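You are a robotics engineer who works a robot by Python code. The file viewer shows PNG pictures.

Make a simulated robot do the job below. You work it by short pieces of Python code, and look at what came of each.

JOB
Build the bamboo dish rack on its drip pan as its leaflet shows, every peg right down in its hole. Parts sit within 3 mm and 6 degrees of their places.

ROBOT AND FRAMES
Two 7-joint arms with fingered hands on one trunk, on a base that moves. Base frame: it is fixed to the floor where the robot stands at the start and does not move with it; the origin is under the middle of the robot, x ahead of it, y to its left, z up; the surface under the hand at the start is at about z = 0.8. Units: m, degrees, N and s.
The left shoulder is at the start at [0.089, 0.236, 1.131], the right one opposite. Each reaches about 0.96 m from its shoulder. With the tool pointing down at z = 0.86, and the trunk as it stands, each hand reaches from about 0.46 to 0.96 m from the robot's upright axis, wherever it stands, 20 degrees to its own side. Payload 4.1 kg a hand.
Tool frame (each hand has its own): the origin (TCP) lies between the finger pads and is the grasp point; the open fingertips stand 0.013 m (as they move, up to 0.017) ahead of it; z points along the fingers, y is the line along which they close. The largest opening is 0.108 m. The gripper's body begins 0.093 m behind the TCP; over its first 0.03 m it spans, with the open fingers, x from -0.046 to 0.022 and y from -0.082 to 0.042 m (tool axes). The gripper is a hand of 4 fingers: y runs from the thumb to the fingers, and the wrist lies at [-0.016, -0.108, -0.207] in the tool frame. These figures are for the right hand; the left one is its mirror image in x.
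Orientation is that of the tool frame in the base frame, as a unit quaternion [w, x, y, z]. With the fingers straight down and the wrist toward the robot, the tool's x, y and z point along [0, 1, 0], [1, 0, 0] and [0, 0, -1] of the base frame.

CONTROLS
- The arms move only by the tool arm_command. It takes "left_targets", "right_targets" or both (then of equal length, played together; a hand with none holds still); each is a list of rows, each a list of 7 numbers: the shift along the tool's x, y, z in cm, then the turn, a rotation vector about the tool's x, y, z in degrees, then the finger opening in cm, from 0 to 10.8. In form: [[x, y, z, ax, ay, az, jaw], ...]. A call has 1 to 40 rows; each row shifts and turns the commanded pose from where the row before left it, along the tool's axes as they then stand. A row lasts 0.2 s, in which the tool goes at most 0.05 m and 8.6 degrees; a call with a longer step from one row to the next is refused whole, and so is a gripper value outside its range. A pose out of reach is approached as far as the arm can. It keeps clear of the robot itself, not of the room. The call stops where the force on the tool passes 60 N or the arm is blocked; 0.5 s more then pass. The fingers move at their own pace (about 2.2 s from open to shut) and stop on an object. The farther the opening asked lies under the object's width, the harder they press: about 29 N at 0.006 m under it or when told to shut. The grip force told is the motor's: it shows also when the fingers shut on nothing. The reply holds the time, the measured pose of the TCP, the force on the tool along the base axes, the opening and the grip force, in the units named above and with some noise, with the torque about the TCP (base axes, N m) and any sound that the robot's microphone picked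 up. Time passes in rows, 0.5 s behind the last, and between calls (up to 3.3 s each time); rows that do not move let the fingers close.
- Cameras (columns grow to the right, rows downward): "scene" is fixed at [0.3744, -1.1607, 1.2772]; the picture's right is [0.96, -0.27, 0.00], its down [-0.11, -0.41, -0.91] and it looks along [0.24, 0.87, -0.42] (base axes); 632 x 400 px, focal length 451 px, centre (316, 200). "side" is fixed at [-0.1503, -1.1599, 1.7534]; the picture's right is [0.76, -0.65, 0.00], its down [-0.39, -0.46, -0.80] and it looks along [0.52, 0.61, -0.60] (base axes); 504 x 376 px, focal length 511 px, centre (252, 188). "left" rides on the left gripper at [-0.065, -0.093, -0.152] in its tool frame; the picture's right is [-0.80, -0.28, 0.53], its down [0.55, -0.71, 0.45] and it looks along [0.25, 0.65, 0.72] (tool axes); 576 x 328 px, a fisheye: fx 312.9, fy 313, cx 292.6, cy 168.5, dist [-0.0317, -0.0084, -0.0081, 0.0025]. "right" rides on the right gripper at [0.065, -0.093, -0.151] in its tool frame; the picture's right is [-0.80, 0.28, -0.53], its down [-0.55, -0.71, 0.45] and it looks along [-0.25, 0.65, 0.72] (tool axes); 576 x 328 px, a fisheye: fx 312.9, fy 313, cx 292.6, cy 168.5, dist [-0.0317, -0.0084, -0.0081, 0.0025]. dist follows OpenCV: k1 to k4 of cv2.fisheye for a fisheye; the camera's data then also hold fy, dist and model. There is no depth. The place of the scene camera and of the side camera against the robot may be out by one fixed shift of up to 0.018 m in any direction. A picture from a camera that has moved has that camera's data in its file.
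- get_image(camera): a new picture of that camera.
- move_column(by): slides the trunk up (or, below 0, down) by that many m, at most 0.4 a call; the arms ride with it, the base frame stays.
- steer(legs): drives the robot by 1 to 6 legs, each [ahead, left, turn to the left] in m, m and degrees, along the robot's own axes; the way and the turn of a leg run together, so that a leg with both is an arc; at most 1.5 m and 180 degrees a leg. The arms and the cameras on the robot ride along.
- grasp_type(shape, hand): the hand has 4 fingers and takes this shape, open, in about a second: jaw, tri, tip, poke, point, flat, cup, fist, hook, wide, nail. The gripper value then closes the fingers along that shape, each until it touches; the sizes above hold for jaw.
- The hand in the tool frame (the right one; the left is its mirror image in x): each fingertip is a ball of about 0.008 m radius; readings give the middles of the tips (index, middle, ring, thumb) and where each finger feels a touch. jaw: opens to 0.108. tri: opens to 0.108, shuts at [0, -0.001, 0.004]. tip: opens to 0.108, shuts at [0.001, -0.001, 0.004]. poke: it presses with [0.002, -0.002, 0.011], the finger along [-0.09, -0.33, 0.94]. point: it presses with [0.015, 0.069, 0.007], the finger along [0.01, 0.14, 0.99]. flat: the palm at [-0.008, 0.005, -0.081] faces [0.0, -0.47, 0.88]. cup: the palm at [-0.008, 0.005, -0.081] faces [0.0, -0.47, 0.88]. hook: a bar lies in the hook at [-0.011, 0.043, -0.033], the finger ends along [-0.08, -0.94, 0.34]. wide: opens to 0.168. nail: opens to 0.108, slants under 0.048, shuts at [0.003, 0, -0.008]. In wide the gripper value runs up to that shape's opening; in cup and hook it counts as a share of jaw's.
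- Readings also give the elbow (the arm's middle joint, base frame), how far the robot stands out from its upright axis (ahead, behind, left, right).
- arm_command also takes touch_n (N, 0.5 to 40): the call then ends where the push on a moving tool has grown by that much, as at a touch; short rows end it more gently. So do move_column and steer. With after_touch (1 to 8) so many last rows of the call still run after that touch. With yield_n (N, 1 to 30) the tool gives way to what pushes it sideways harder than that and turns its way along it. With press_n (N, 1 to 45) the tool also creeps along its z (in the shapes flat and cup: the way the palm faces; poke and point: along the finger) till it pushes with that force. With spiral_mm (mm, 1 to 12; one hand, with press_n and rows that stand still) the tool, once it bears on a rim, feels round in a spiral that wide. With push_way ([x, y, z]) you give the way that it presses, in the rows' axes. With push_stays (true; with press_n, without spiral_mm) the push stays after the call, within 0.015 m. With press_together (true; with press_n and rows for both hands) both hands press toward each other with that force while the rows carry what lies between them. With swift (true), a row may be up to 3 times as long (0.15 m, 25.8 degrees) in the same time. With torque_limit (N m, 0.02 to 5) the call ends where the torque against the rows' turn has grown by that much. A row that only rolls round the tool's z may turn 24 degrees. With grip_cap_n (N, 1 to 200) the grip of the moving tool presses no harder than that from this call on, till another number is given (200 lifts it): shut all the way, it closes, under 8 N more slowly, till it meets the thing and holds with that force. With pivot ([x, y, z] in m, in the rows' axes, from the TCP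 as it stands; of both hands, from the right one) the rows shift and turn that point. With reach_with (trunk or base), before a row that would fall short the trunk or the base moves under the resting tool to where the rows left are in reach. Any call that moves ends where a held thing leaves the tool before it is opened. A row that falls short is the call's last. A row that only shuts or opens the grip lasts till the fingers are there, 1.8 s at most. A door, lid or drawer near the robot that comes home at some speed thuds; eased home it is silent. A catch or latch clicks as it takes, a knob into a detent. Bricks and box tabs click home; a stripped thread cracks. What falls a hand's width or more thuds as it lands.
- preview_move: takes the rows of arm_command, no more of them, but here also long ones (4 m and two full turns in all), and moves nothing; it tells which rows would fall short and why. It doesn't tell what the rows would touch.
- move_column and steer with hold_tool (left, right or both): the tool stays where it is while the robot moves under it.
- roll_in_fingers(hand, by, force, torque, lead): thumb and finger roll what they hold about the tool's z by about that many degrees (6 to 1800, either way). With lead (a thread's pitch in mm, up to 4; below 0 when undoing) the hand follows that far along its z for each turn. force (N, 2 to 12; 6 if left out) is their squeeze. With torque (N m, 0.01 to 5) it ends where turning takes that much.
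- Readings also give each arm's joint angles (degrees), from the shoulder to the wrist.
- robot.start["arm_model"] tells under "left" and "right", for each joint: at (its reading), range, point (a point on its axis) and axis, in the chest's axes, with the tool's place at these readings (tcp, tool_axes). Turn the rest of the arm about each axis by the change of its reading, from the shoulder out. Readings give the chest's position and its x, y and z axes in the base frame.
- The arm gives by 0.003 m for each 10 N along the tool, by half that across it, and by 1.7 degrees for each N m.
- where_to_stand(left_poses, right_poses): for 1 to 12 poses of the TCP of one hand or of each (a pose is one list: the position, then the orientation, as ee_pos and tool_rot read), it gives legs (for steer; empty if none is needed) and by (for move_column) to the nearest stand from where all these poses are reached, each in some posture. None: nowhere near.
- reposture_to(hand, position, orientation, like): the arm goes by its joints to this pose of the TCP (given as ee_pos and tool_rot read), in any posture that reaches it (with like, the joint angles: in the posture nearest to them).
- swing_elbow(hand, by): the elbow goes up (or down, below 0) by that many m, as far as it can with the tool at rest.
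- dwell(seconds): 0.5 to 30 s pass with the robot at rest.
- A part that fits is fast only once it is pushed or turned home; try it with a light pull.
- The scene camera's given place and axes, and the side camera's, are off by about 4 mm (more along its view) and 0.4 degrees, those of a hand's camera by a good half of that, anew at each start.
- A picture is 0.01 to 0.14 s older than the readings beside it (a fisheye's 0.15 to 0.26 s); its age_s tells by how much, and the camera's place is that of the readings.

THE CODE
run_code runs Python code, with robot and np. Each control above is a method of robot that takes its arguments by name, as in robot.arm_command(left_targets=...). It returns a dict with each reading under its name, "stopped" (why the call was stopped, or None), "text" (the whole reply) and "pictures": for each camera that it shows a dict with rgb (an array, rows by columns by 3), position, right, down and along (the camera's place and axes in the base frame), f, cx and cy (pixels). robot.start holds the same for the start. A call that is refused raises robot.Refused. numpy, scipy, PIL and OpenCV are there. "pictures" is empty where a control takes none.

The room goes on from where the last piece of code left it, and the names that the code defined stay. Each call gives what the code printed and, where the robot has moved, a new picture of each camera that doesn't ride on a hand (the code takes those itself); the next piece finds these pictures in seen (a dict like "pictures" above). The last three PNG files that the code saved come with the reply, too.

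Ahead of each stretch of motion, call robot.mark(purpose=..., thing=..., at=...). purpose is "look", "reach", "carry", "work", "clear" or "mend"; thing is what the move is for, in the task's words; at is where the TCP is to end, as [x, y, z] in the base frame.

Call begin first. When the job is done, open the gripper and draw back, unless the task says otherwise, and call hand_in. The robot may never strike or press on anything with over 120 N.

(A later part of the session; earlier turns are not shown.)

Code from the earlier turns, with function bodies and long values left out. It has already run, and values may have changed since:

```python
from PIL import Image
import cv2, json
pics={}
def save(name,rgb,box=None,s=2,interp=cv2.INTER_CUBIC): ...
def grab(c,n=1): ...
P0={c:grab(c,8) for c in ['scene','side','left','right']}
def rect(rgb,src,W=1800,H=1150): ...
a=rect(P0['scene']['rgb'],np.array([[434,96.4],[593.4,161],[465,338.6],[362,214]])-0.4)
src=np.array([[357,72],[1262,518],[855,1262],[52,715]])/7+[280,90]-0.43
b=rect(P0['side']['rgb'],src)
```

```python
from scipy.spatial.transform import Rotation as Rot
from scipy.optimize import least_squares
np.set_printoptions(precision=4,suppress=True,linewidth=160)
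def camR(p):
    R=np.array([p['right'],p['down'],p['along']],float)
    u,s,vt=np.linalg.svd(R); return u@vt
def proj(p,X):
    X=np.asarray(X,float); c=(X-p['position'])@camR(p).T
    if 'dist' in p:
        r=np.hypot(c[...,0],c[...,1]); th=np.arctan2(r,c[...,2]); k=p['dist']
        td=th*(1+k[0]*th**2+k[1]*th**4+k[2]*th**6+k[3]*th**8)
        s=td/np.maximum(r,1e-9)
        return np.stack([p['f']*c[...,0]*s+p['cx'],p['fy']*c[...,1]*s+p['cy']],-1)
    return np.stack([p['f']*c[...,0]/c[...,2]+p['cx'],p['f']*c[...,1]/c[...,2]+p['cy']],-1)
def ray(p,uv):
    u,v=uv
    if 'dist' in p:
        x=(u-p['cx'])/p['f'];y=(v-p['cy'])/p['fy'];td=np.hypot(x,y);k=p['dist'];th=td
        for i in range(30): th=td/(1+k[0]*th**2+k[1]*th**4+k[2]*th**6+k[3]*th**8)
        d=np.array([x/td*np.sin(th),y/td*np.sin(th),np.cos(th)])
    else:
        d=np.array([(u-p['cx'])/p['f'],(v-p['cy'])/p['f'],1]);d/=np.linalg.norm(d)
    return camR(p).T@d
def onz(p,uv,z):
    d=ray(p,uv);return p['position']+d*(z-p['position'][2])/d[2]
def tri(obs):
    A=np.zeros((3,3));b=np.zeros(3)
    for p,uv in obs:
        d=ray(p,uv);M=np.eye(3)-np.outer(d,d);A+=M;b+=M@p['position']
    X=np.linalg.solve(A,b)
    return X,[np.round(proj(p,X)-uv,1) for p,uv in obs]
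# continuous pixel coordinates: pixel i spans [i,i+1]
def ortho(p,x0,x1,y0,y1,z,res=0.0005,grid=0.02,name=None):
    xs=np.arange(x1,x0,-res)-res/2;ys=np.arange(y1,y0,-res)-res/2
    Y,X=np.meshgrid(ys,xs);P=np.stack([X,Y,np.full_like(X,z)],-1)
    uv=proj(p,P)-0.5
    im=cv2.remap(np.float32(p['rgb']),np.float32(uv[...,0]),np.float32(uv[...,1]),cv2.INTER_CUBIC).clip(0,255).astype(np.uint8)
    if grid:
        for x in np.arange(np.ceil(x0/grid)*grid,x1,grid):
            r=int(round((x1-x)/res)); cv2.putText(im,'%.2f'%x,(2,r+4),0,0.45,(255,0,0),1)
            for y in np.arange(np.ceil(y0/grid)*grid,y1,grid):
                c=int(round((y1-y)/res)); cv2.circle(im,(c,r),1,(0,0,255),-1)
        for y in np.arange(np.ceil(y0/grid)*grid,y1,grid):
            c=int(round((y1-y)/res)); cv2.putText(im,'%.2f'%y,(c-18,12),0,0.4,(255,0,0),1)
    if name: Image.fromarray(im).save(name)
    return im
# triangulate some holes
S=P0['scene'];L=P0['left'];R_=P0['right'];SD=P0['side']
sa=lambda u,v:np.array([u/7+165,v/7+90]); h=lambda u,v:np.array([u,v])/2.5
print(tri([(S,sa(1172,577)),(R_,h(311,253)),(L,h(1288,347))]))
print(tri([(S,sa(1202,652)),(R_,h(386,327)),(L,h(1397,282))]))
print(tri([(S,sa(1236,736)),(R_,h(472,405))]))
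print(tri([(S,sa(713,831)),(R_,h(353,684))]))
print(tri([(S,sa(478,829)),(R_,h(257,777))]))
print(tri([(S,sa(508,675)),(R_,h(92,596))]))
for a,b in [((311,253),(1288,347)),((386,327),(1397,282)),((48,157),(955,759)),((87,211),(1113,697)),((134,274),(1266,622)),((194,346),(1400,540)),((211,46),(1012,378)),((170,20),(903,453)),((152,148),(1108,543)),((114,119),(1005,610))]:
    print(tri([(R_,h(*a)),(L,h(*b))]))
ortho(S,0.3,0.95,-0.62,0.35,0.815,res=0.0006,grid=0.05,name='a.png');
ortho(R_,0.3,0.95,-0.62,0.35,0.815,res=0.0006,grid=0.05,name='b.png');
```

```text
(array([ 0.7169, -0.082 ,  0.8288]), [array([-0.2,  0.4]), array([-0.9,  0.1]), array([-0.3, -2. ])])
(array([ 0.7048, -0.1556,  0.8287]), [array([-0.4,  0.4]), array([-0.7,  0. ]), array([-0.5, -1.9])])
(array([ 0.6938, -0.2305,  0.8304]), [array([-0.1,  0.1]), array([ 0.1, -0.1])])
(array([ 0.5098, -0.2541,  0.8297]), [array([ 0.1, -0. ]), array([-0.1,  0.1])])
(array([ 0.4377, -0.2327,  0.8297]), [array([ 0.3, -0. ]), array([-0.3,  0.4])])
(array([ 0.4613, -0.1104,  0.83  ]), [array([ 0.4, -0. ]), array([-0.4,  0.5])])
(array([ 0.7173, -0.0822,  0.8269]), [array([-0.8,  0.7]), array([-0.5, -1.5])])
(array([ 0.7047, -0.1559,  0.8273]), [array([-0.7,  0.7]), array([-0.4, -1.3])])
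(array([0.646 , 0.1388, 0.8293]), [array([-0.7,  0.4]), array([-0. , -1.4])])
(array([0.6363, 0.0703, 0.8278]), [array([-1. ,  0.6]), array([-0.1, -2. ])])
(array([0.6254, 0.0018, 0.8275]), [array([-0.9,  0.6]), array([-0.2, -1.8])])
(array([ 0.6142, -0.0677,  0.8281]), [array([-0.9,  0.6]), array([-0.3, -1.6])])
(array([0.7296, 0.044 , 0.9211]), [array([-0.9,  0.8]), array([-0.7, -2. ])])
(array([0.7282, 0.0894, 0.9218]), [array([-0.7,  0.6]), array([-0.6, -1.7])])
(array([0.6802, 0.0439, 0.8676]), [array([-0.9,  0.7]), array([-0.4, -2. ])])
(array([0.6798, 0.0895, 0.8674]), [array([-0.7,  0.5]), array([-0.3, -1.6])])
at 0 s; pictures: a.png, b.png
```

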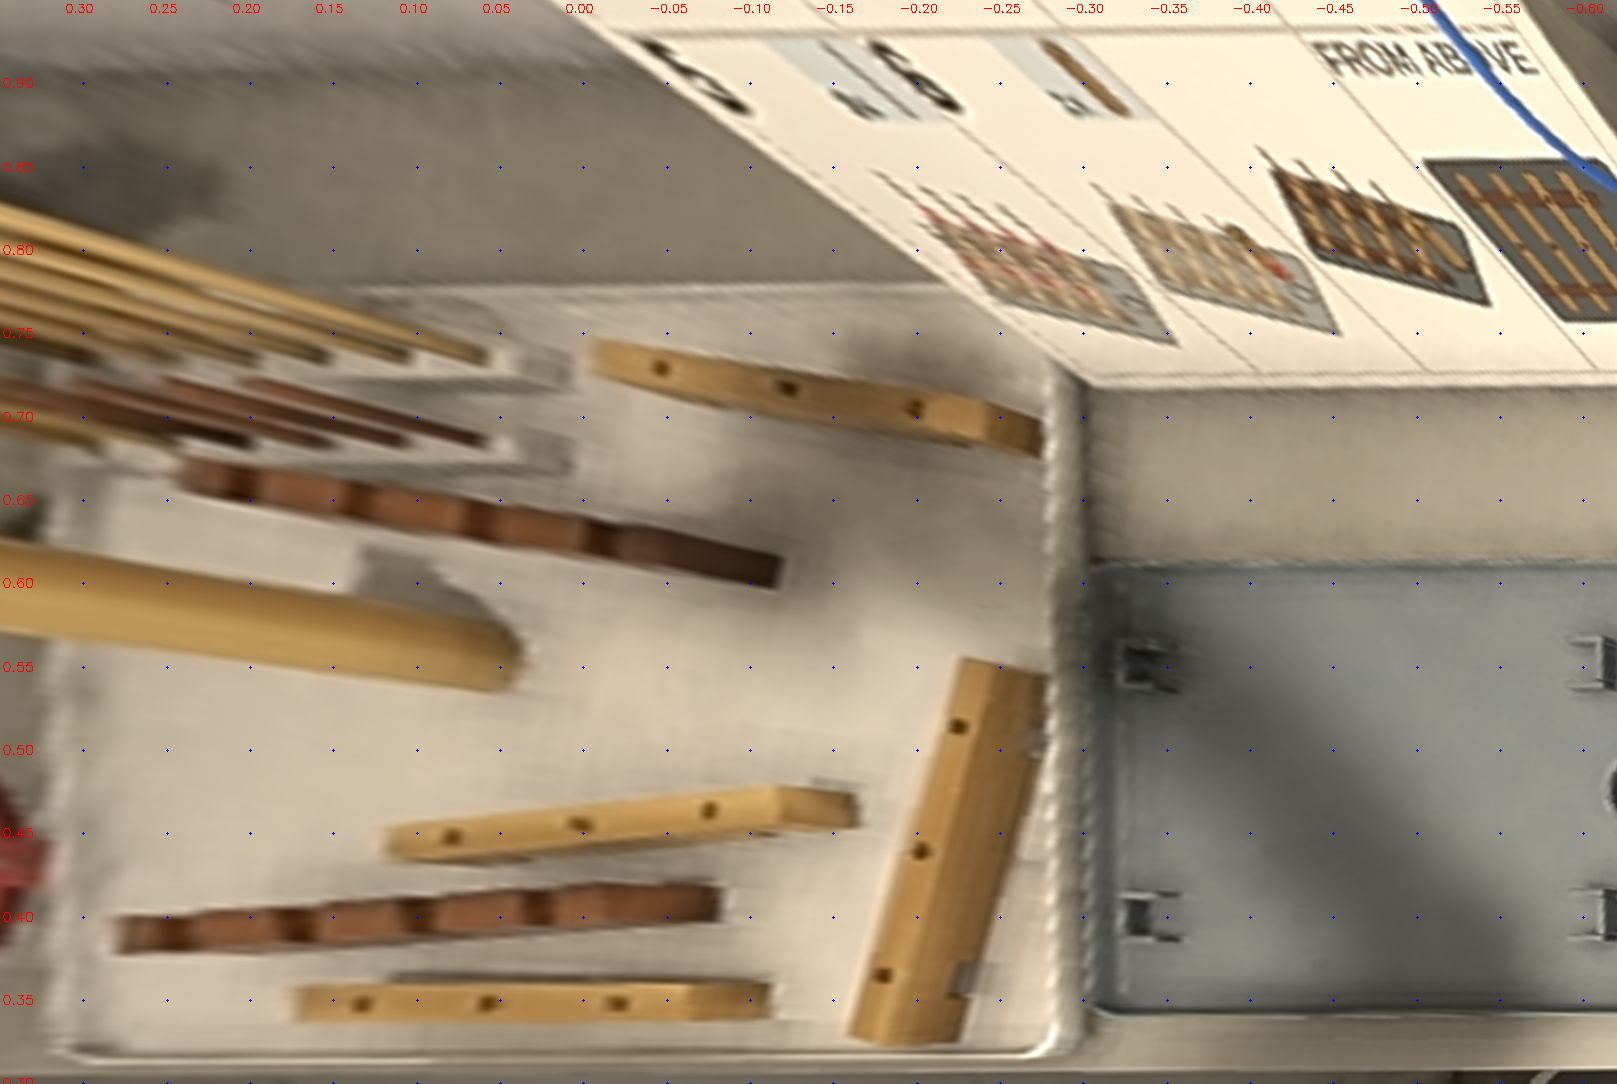

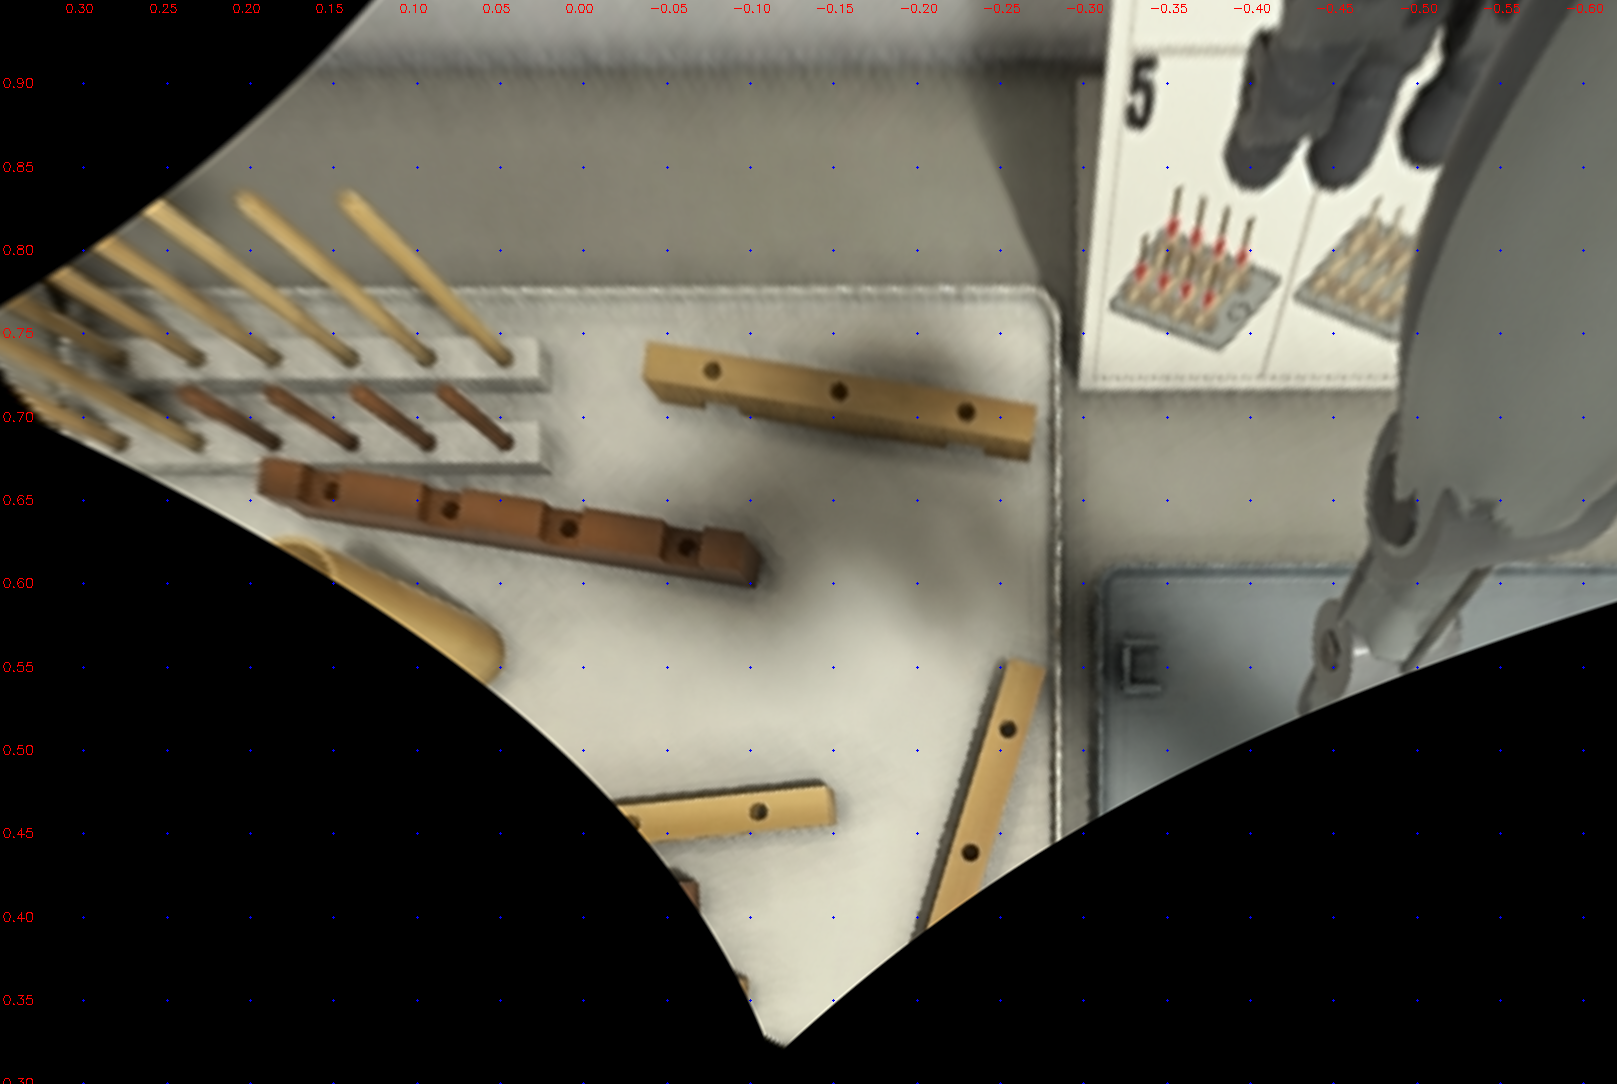

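```python
r=robot.get_image(camera='right'); print(r.keys()); print(r['text'][:600])
AM=robot.start['arm_model']
def Rdown(yaw,tilt=0,roll=0):
    R0=np.array([[0,1,0],[1,0,0],[0,0,-1.]])
    return Rot.from_euler('z',yaw,degrees=True).as_matrix()@R0@Rot.from_euler('xy',[tilt,roll],degrees=True).as_matrix()
def q_of(R):
    q=Rot.from_matrix(R).as_quat(); return [float(q[3]),float(q[0]),float(q[1]),float(q[2])]
def R_of(q): return Rot.from_quat([q[1],q[2],q[3],q[0]]).as_matrix()
def pose(p,yaw,tilt=0,roll=0): return [float(x) for x in p]+q_of(Rdown(yaw,tilt,roll))
def fk(hand,q,full=False):
    m=AM[hand];R=np.eye(3);t=np.zeros(3);pts=[];axs=[]
    for i in range(7):
        a=np.array(m['axis'][i]);a/=np.linalg.norm(a);p=np.array(m['point'][i])
        pts.append(R@p+t);axs.append(R@a)
        Ri=Rot.from_rotvec(a*np.radians(q[i]-m['at'][i])).as_matrix()
        t=t+R@(p-Ri@p);R=R@Ri
    P=R@np.array(m['tcp'])+t;RR=R@np.array(m['tool_axes']).T
    return (P,RR,np.array(pts),np.array(axs)) if full else (P,RR)
for name,ps in {'railfar':[pose([.63,.036,.825],-9)],'railnear':[pose([.397,.09,.825],4)],'slatA':[pose([.347,.025,.822],0)],'slatB':[pose([.455,-.035,.822],4)],'slatC':[pose([.438,-.233,.822],74)],'slatD':[pose([.705,-.156,.822],-9)],
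  'putrail':[pose([.4,-.465,.825],0),pose([.55,-.465,.825],0)],'putslat':[pose([.475,-.36,.84],90),pose([.475,-.57,.84],90)],'putslat-':[pose([.475,-.36,.84],-90),pose([.475,-.57,.84],-90)],
  'peg':[pose([.73,.27,.905],40),pose([.68,.044,.86],40)],'putpeg':[pose([.4,-.36,.91],0),pose([.55,-.57,.91],0)]}.items():
    for hnd in ['left','right']:
        o=robot.where_to_stand(**{hnd+'_poses':ps}); print(name,hnd,{k:v for k,v in o.items() if k in('legs','by')})
print(o)
save('a.png',P0['side']['rgb'],None,3)
save('b.png',P0['scene']['rgb'],(0,0,360,150),5)
```

```text
dict_keys(['stopped', 'text', 'taken', 'pictures'])
taken
railfar left {'legs': [], 'by': 0.0}
railfar right {'legs': [], 'by': 0.0}
railnear left {'legs': [], 'by': -0.1}
railnear right {'legs': [], 'by': 0.0}
slatA left {'legs': [], 'by': 0.0}
slatA right {'legs': [], 'by': 0.0}
slatB left {'legs': [], 'by': 0.0}
slatB right {'legs': [], 'by': 0.0}
slatC left {'legs': [[0.0, -0.075, 0.0]], 'by': 0.0}
slatC right {'legs': [], 'by': 0.0}
slatD left {'legs': [[0.0, 0.0, -15.0]], 'by': 0.0}
slatD right {'legs': [], 'by': 0.0}
putrail left {'legs': [[0.0, -0.225, 0.0]], 'by': 0.0}
putrail right {'legs': [], 'by': 0.0}
putslat left {'legs': [[0.0, -0.525, 0.0]], 'by': 0.0}
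putslat right {'legs': [[0.0, -0.075, 0.0]], 'by': 0.0}
putslat- left {'legs': [[0.0, -0.3, 0.0]], 'by': 0.0}
putslat- right {'legs': [], 'by': 0.0}
peg left {'legs': [], 'by': 0.0}
peg right {'legs': [[0.0, 0.0, 30.0]], 'by': 0.0}
putpeg left {'legs': [[0.0, -0.375, 0.0]], 'by': 0.0}
putpeg right {'legs': [], 'by': 0.0}
{'stopped': None, 'text': 'legs: []\nby: 0.0', 'legs': [], 'by': 0.0, 'pictures': {}}
at 0 s; pictures: scene, side, a.png, b.png
```

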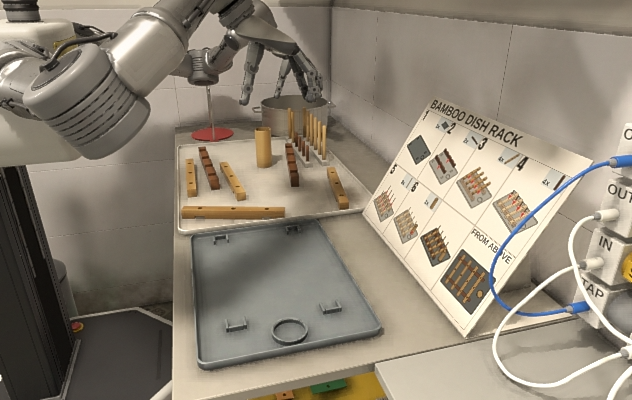

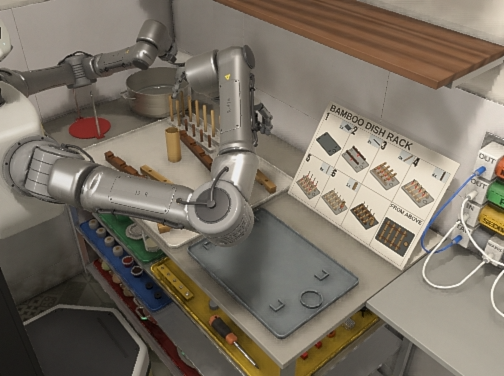

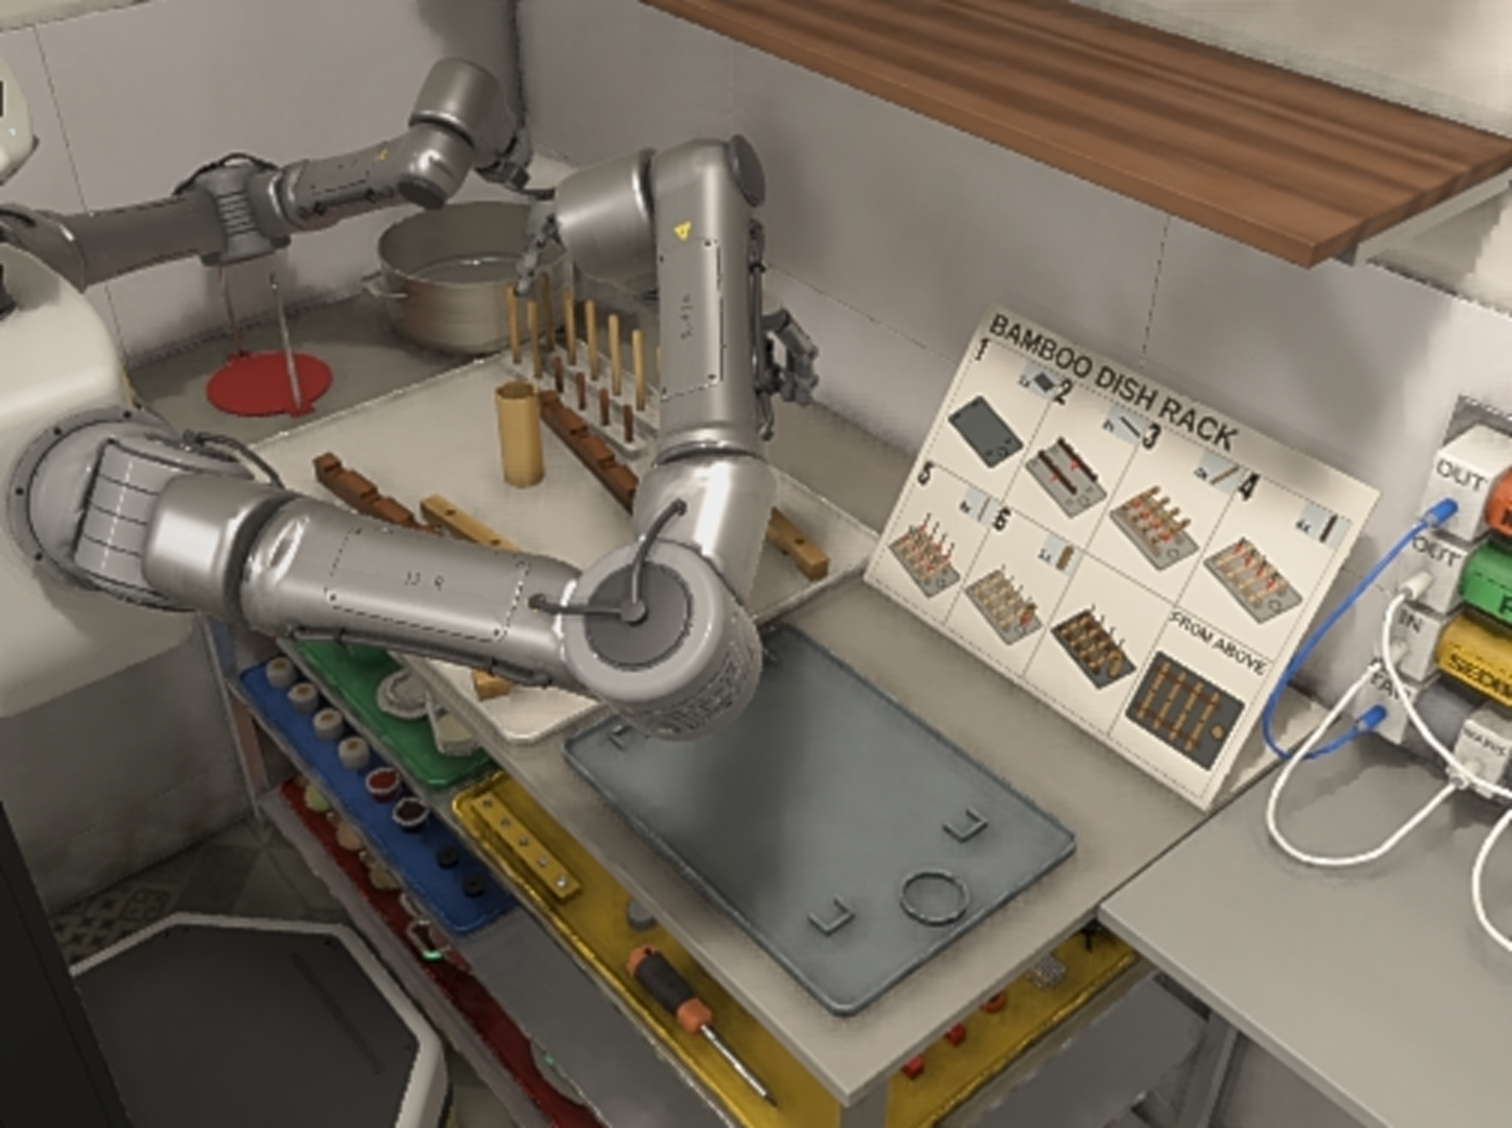

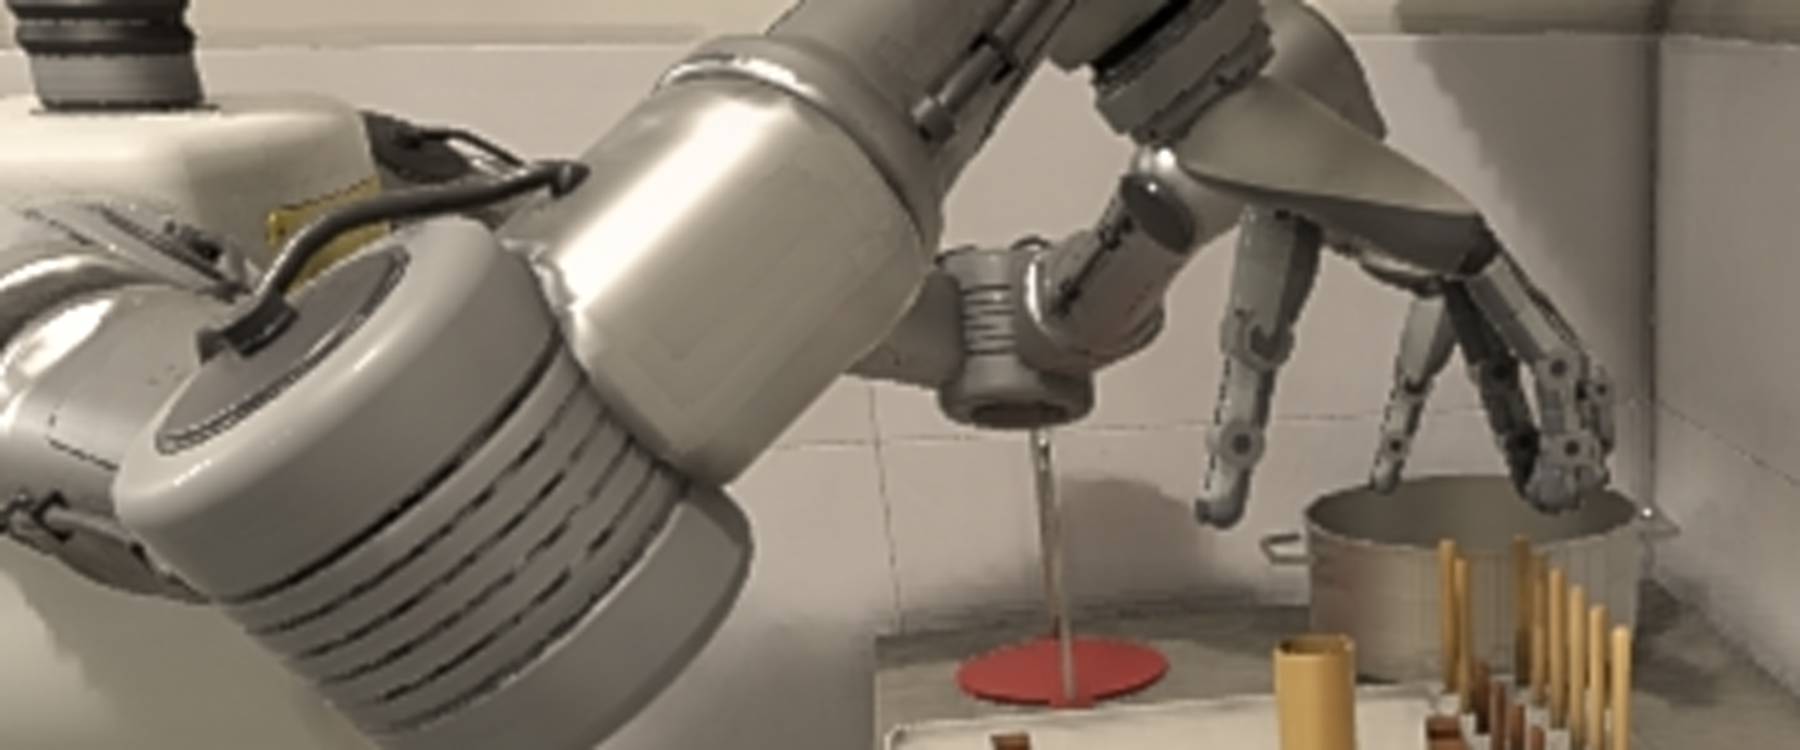

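```python
def ik(hand,P,R,q0,chest=(0.005,-0.0013,1.1193),head=0,w=0.0,iters=60):
    Rc=Rot.from_euler('z',head,degrees=True).as_matrix()@np.array(robot.start['chest axes']).T
    Pc=Rc.T@(np.array(P)-chest);RR=Rc.T@R
    rg=np.array(AM[hand]['range']);mid=rg.mean(1);hw=(rg[:,1]-rg[:,0])/2
    q=np.array(q0,float)
    for it in range(iters):
        p,r,pts,axs=fk(hand,q,True)
        e=np.r_[Pc-p,0.3*Rot.from_matrix(RR@r.T).as_rotvec()]
        J=np.r_[np.cross(axs,p-pts).T,0.3*axs.T]
        Ji=J.T@np.linalg.inv(J@J.T+1e-4*np.eye(6))
        u=(q-mid)/hw; g=-np.sign(u)*np.abs(u)**7*0.3
        dq=Ji@e+(np.eye(7)-Ji@J)@g*(1 if it<iters-8 else 0)
        dq*=min(1,0.25/np.abs(dq).max())
        q=np.clip(q+np.degrees(dq),rg[:,0],rg[:,1])
    p,r,pts,axs=fk(hand,q,True)
    err=np.linalg.norm(np.r_[Pc-p,0.3*Rot.from_matrix(RR@r.T).as_rotvec()])
    return q,err,np.minimum(q-rg[:,0],rg[:,1]-q).min(),Rc@pts[3]+chest
qR=robot.start['right_joint angles']
keys={'railfar':([.63,.036,.825],-9),'railnear':([.397,.09,.825],4),'slatA':([.347,.025,.822],0),'slatB':([.455,-.035,.822],4),'slatC':([.438,-.233,.822],74),'slatD':([.705,-.156,.822],-9),
'prail1':([.4,-.465,.825],0),'prail2':([.55,-.465,.825],0),'ps1':([.475,-.36,.84],90),'ps4':([.475,-.57,.84],90),'ps1-':([.475,-.36,.84],-90),'ps4-':([.475,-.57,.84],-90),
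'pegfar':([.73,.27,.905],45),'pegs1':([.68,.044,.86],45),'pegs4':([.68,.18,.86],45),'pp1':([.4,-.36,.91],30),'pp8':([.55,-.57,.91],30),'pp4':([.4,-.57,.91],30),'cup':([.56,.07,.89],30),'pcup':([.475,-.64,.89],0)}
for chest,head in [((0.005,0,1.119),0),((0.005,0,1.27),0),((0.005,0,1.27),20),((0.005,0.08,1.22),0)]:
    print(chest,head)
    for k,(P,y) in keys.items():
        q,err,m,el=ik('right',P,Rdown(y),qR,np.array(chest),head)
        print('  %-8s'%k,np.round(q),'err %.3f marg %.0f'%(err,m),np.round(el,2))
# shelf edge
def plane(p,a,b):
    n=np.cross(ray(p,a),ray(p,b));n/=np.linalg.norm(n);return n,n@p['position']
n1,d1=plane(SD,(640/3,0),(1310/3,262/3));n2,d2=plane(R_,h(1322,0),h(1440,170))
for y in(-.6,-.3,0): print(y,np.linalg.solve([n1,n2,[0,1,0]],[d1,d2,y]))
```

```text
(0.005, 0, 1.119) 0
  railfar  [  97.   27.  -98.   88. -118.   69.  -79.] err 0.000 marg 46 [ 0.47 -0.25  1.2 ]
  railnear [ 112.   12. -102.  118. -119.   76.  -46.] err 0.000 marg 26 [ 0.44 -0.12  1.26]
  slatA    [ 116.   10. -106.  131. -120.   79.  -27.] err 0.000 marg 13 [ 0.43 -0.11  1.28]
  slatB    [  97.   37.  -99.  128. -131.   78.  -63.] err 0.000 marg 16 [ 0.46 -0.32  1.21]
  slatC    [  22.   65.  -24.  115.  -90.   68. -172.] err 0.238 marg 0 [ 0.2  -0.57  0.97]
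  slatD    [  84.   50.  -89.   88. -123.   61. -102.] err 0.000 marg 41 [ 0.43 -0.41  1.16]
  prail1   [ -44.   92.   25.  121. -114.   38. -147.] err 0.000 marg 22 [ 0.02 -0.62  1.16]
  prail2   [  40.   95.  -58.  103. -106.   36. -148.] err 0.000 marg 24 [ 0.17 -0.61  1.17]
  ps1      [  23.   53.   -3.   89.  -88.  100. -172.] err 0.422 marg 0 [ 0.23 -0.53  0.93]
  ps4      [  36.   64.  -12.   40.  -86.  107. -172.] err 0.643 marg 0 [ 0.26 -0.56  1.01]
  ps1-     [  94.   70. -109.  116. -104.   92.  -26.] err 0.000 marg 23 [ 0.35 -0.5   1.23]
  ps4-     [  55.   94.  -69.  105. -118.   89.  -61.] err 0.000 marg 26 [ 0.19 -0.6   1.18]
  pegfar   [  94.   -6.  -70.   17.  -89.   51. -172.] err 0.080 marg 0 [ 0.43 -0.05  1.12]
  pegs1    [  88.   36.  -90.   76.  -92.   39. -163.] err 0.000 marg 9 [ 0.46 -0.33  1.16]
  pegs4    [  92.   17.  -88.   59.  -92.   42. -160.] err 0.000 marg 12 [ 0.47 -0.2   1.14]
  pp1      [ -23.   88.   21.  127.  -91.   53. -172.] err 0.043 marg 0 [ 0.05 -0.62  1.12]
  pp8      [  16.   71.    8.   73.  -89.   79. -172.] err 0.271 marg 0 [ 0.17 -0.6   1.02]
  pp4      [ -13.   65.   38.   94.  -89.   87. -172.] err 0.260 marg 0 [ 0.03 -0.59  0.97]
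  cup      [  95.   36.  -86.  103. -117.   59. -113.] err 0.000 marg 41 [ 0.46 -0.31  1.2 ]
  pcup     [ -18.   80.   23.   86.  -90.   59. -172.] err 0.121 marg 0 [ 0.04 -0.62  1.07]
(0.005, 0, 1.27) 0
  railfar  [  87.   17. -107.   77. -129.   61.  -72.] err 0.000 marg 35 [ 0.47 -0.21  1.25]
  railnear [  95.    2. -113.  107. -135.   76.  -42.] err 0.000 marg 25 [ 0.45 -0.1   1.27]
  slatA    [  94.    0. -118.  118. -137.   83.  -26.] err 0.000 marg 23 [ 0.45 -0.1   1.26]
  slatB    [  83.   27. -110.  117. -149.   75.  -56.] err 0.000 marg 15 [ 0.47 -0.28  1.25]
  slatC    [  23.   63.  -47.  102.  -90.   47. -172.] err 0.310 marg 0 [ 0.21 -0.56  1.11]
  slatD    [  76.   40.  -98.   76. -133.   49.  -93.] err 0.000 marg 31 [ 0.45 -0.37  1.23]
  prail1   [ -13.   86.  -22.  114. -140.   30. -132.] err 0.000 marg 24 [ 0.06 -0.62  1.23]
  prail2   [  43.   83.  -76.   94. -128.   24. -131.] err 0.000 marg 36 [ 0.22 -0.6   1.25]
  ps1      [  20.   51.  -17.   75.  -89.   84. -172.] err 0.511 marg 0 [ 0.22 -0.52  1.05]
  ps4      [  50.   50.  -22.    2.  -91.   93. -172.] err 0.777 marg 0 [ 0.36 -0.48  1.15]
  ps1-     [  74.   60. -106.  105. -117.   87.  -20.] err 0.000 marg 28 [ 0.38 -0.49  1.27]
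  ps4-     [  47.   82.  -77.   95. -128.   78.  -52.] err 0.000 marg 36 [ 0.23 -0.59  1.26]
  pegfar   [  83.  -16.  -13.    2. -141.   38. -172.] err 0.166 marg 0 [ 0.41 -0.03  1.22]
  pegs1    [  81.   28. -101.   66.  -93.   24. -164.] err 0.000 marg 8 [ 0.47 -0.29  1.24]
  pegs4    [  81.    9.  -95.   47.  -93.   31. -165.] err 0.000 marg 7 [ 0.46 -0.17  1.2 ]
  pp1      [  51.  100.  -87.  125. -124.   17. -150.] err 0.000 marg 19 [ 0.15 -0.61  1.34]
  pp8      [  12.   63.    0.   65.  -89.   66. -172.] err 0.332 marg 0 [ 0.16 -0.58  1.11]
  pp4      [ -17.   59.   23.   87.  -90.   69. -172.] err 0.326 marg 0 [ 0.01 -0.57  1.09]
  cup      [  83.   29.  -94.   97. -134.   52. -105.] err 0.000 marg 30 [ 0.47 -0.29  1.26]
  pcup     [ -13.   74.    2.   79.  -90.   42. -172.] err 0.160 marg 0 [ 0.05 -0.61  1.17]
(0.005, 0, 1.27) 20
  railfar  [  79.   42. -105.   96. -136.   69.  -60.] err 0.000 marg 28 [ 0.55 -0.21  1.25]
  railnear [  91.   14. -119.  118. -136.   83.  -25.] err 0.000 marg 26 [ 0.51 -0.02  1.27]
  slatA    [  90.    7. -126.  127. -135.   89.   -6.] err 0.000 marg 17 [0.49 0.02 1.25]
  slatB    [  74.   46. -111.  130. -155.   86.  -46.] err 0.000 marg 9 [ 0.54 -0.25  1.23]
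  slatC    [ -20.   67.   -9.  110.  -90.   45. -172.] err 0.330 marg 0 [ 0.21 -0.55  1.12]
  slatD    [  54.   67.  -77.   95. -143.   58.  -90.] err 0.000 marg 21 [ 0.48 -0.41  1.21]
  prail1   [ -63.   67.   21.  114. -135.   23. -144.] err 0.000 marg 3 [ 0.05 -0.58  1.24]
  prail2   [ -32.   91.   -9.   99. -133.   19. -125.] err 0.000 marg 31 [ 0.24 -0.58  1.28]
  ps1      [ -12.   52.   15.   84.  -89.   86. -172.] err 0.519 marg 0 [ 0.22 -0.5   1.04]
  ps4      [  13.   64.   10.    9.  -93.   97. -172.] err 0.801 marg 0 [ 0.35 -0.49  1.12]
  ps1-     [  43.   86.  -82.  117. -124.   89.  -17.] err 0.000 marg 26 [ 0.4  -0.5   1.26]
  ps4-     [  -1.  101.  -48.  101. -123.   63.  -42.] err 0.000 marg 41 [ 0.3  -0.55  1.32]
  pegfar   [  81.   25.  -93.   50.  -95.   34. -156.] err 0.000 marg 16 [ 0.54 -0.1   1.24]
  pegs1    [  78.   55. -103.   87. -119.   25. -132.] err 0.000 marg 40 [ 0.54 -0.29  1.28]
  pegs4    [  82.   37. -102.   74. -114.   29. -130.] err 0.000 marg 42 [ 0.55 -0.17  1.26]
  pp1      [ -66.   79.   31.  124.  -94.   16. -172.] err 0.146 marg 0 [ 0.12 -0.59  1.29]
  pp8      [ -23.   58.   39.   69.  -90.   71. -172.] err 0.357 marg 0 [ 0.17 -0.54  1.1 ]
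  pp4      [ -40.   43.   54.   86.  -90.   77. -172.] err 0.372 marg 0 [ 0.04 -0.52  1.08]
  cup      [  66.   53.  -81.  115. -143.   65. -101.] err 0.000 marg 21 [ 0.53 -0.3   1.22]
  pcup     [ -45.   54.   42.   80.  -91.   50. -172.] err 0.217 marg 0 [ 0.06 -0.55  1.14]
(0.005, 0.08, 1.22) 0
  railfar  [  86.   32. -102.   91. -131.   64.  -75.] err 0.000 marg 33 [ 0.47 -0.23  1.23]
  railnear [  97.   14. -113.  123. -138.   80.  -40.] err 0.000 marg 21 [ 0.47 -0.09  1.26]
  slatA    [  98.   11. -120.  134. -141.   87.  -23.] err 0.000 marg 10 [ 0.47 -0.08  1.26]
  slatB    [  70.   49.  -93.  129. -151.   79.  -77.] err 0.000 marg 13 [ 0.41 -0.35  1.17]
  slatC    [   9.   59.  -17.  100.  -90.   69. -172.] err 0.363 marg 0 [ 0.15 -0.48  1.02]
  slatD    [  73.   53.  -89.   83. -130.   50. -104.] err 0.000 marg 34 [ 0.41 -0.37  1.2 ]
  prail1   [   3.  105.  -48.  107. -124.    9. -135.] err 0.000 marg 37 [ 0.1  -0.53  1.3 ]
  prail2   [  34.   89.  -67.   86.  -91.   19. -171.] err 0.000 marg 1 [ 0.17 -0.53  1.22]
  ps1      [  22.   54.   -9.   67.  -88.   94. -172.] err 0.549 marg 0 [ 0.22 -0.46  1.03]
  ps4      [  62.   53.  -22.    2.  -94.   98. -172.] err 0.771 marg 0 [ 0.38 -0.4   1.18]
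  ps1-     [  71.   75.  -98.  108. -119.   87.  -33.] err 0.000 marg 28 [ 0.31 -0.47  1.25]
  ps4-     [  37.   89.  -62.   89. -125.   75.  -67.] err 0.000 marg 39 [ 0.19 -0.53  1.23]
  pegfar   [  84.    8.  -81.   38.  -90.   42. -172.] err 0.037 marg 0 [ 0.46 -0.07  1.18]
  pegs1    [  80.   41.  -96.   76.  -92.   28. -171.] err 0.000 marg 1 [ 0.45 -0.29  1.21]
  pegs4    [  85.   23.  -98.   65.  -94.   30. -160.] err 0.000 marg 12 [ 0.47 -0.17  1.21]
  pp1      [ -26.   76.   14.  113.  -90.   49. -172.] err 0.169 marg 0 [ 0.   -0.53  1.15]
  pp8      [  21.   66.    3.   46.  -89.   76. -172.] err 0.402 marg 0 [ 0.2  -0.5   1.09]
  pp4      [ -10.   62.   31.   72.  -89.   81. -172.] err 0.377 marg 0 [ 0.05 -0.5   1.06]
  cup      [  81.   43.  -87.  107. -130.   54. -114.] err 0.000 marg 34 [ 0.44 -0.3   1.23]
  pcup     [  -6.   70.   15.   64.  -90.   58. -172.] err 0.241 marg 0 [ 0.07 -0.52  1.1 ]
-0.6 [ 0.7093 -0.6     1.3109]
-0.3 [ 0.7565 -0.3     1.286 ]
0 [0.8037 0.     1.2611]
at 0 s; pictures: none, as the robot has not moved
```

```python
save('a.png',P0['scene']['rgb'],(0,180,220,400),5)
save('b.png',P0['side']['rgb'],(0,0,250,170),6)
for n,uv in {'disc':(212,134),'tablecorner':sa(70,262),'tablecorner2':sa(1150,180),'pot':sa(905,320)}.items(): print(n,onz(S,uv,0.802))
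print(tri([(S,sa(343,348)),(SD,(298/3,408/3))]))
print(tri([(S,(172,328)),(SD,(345/3,925/3))]))
print('leaflet',tri([(S,(434,96.4)),(SD,src[0]+.43)]),tri([(S,(593.4,161)),(SD,src[1]+.43)]),tri([(S,(465,338.6)),(SD,src[2]+.43)]),tri([(S,(362,214)),(SD,src[3]+.43)]))
save('c.png',P0['left']['rgb'],(230,120,576,328),5)
```

```text
disc [0.431  0.4606 0.802 ]
tablecorner [0.3015 0.5849 0.802 ]
tablecorner2 [0.9154 0.5964 0.802 ]
pot [0.7131 0.3611 0.802 ]
(array([0.4344, 0.3646, 0.812 ]), [array([ 0.5, -0.7]), array([-0.3,  0.8])])
(array([0.239 , 0.0543, 0.3089]), [array([ 1.9, -4. ]), array([-0.3,  3.8])])
leaflet (array([ 0.8716, -0.3012,  1.071 ]), [array([ 0.3, -0.3]), array([-0.2,  0.2])]) (array([ 0.8733, -0.7172,  1.0702]), [array([-2. ,  1.2]), array([ 1. , -0.7])]) (array([ 0.732 , -0.7108,  0.7985]), [array([ 0. , -0.1]), array([-0.,  0.])]) (array([ 0.7246, -0.2918,  0.8067]), [array([ 0.3, -0.3]), array([-0.1,  0.3])])
at 0 s; pictures: a.png, b.png, c.png
```

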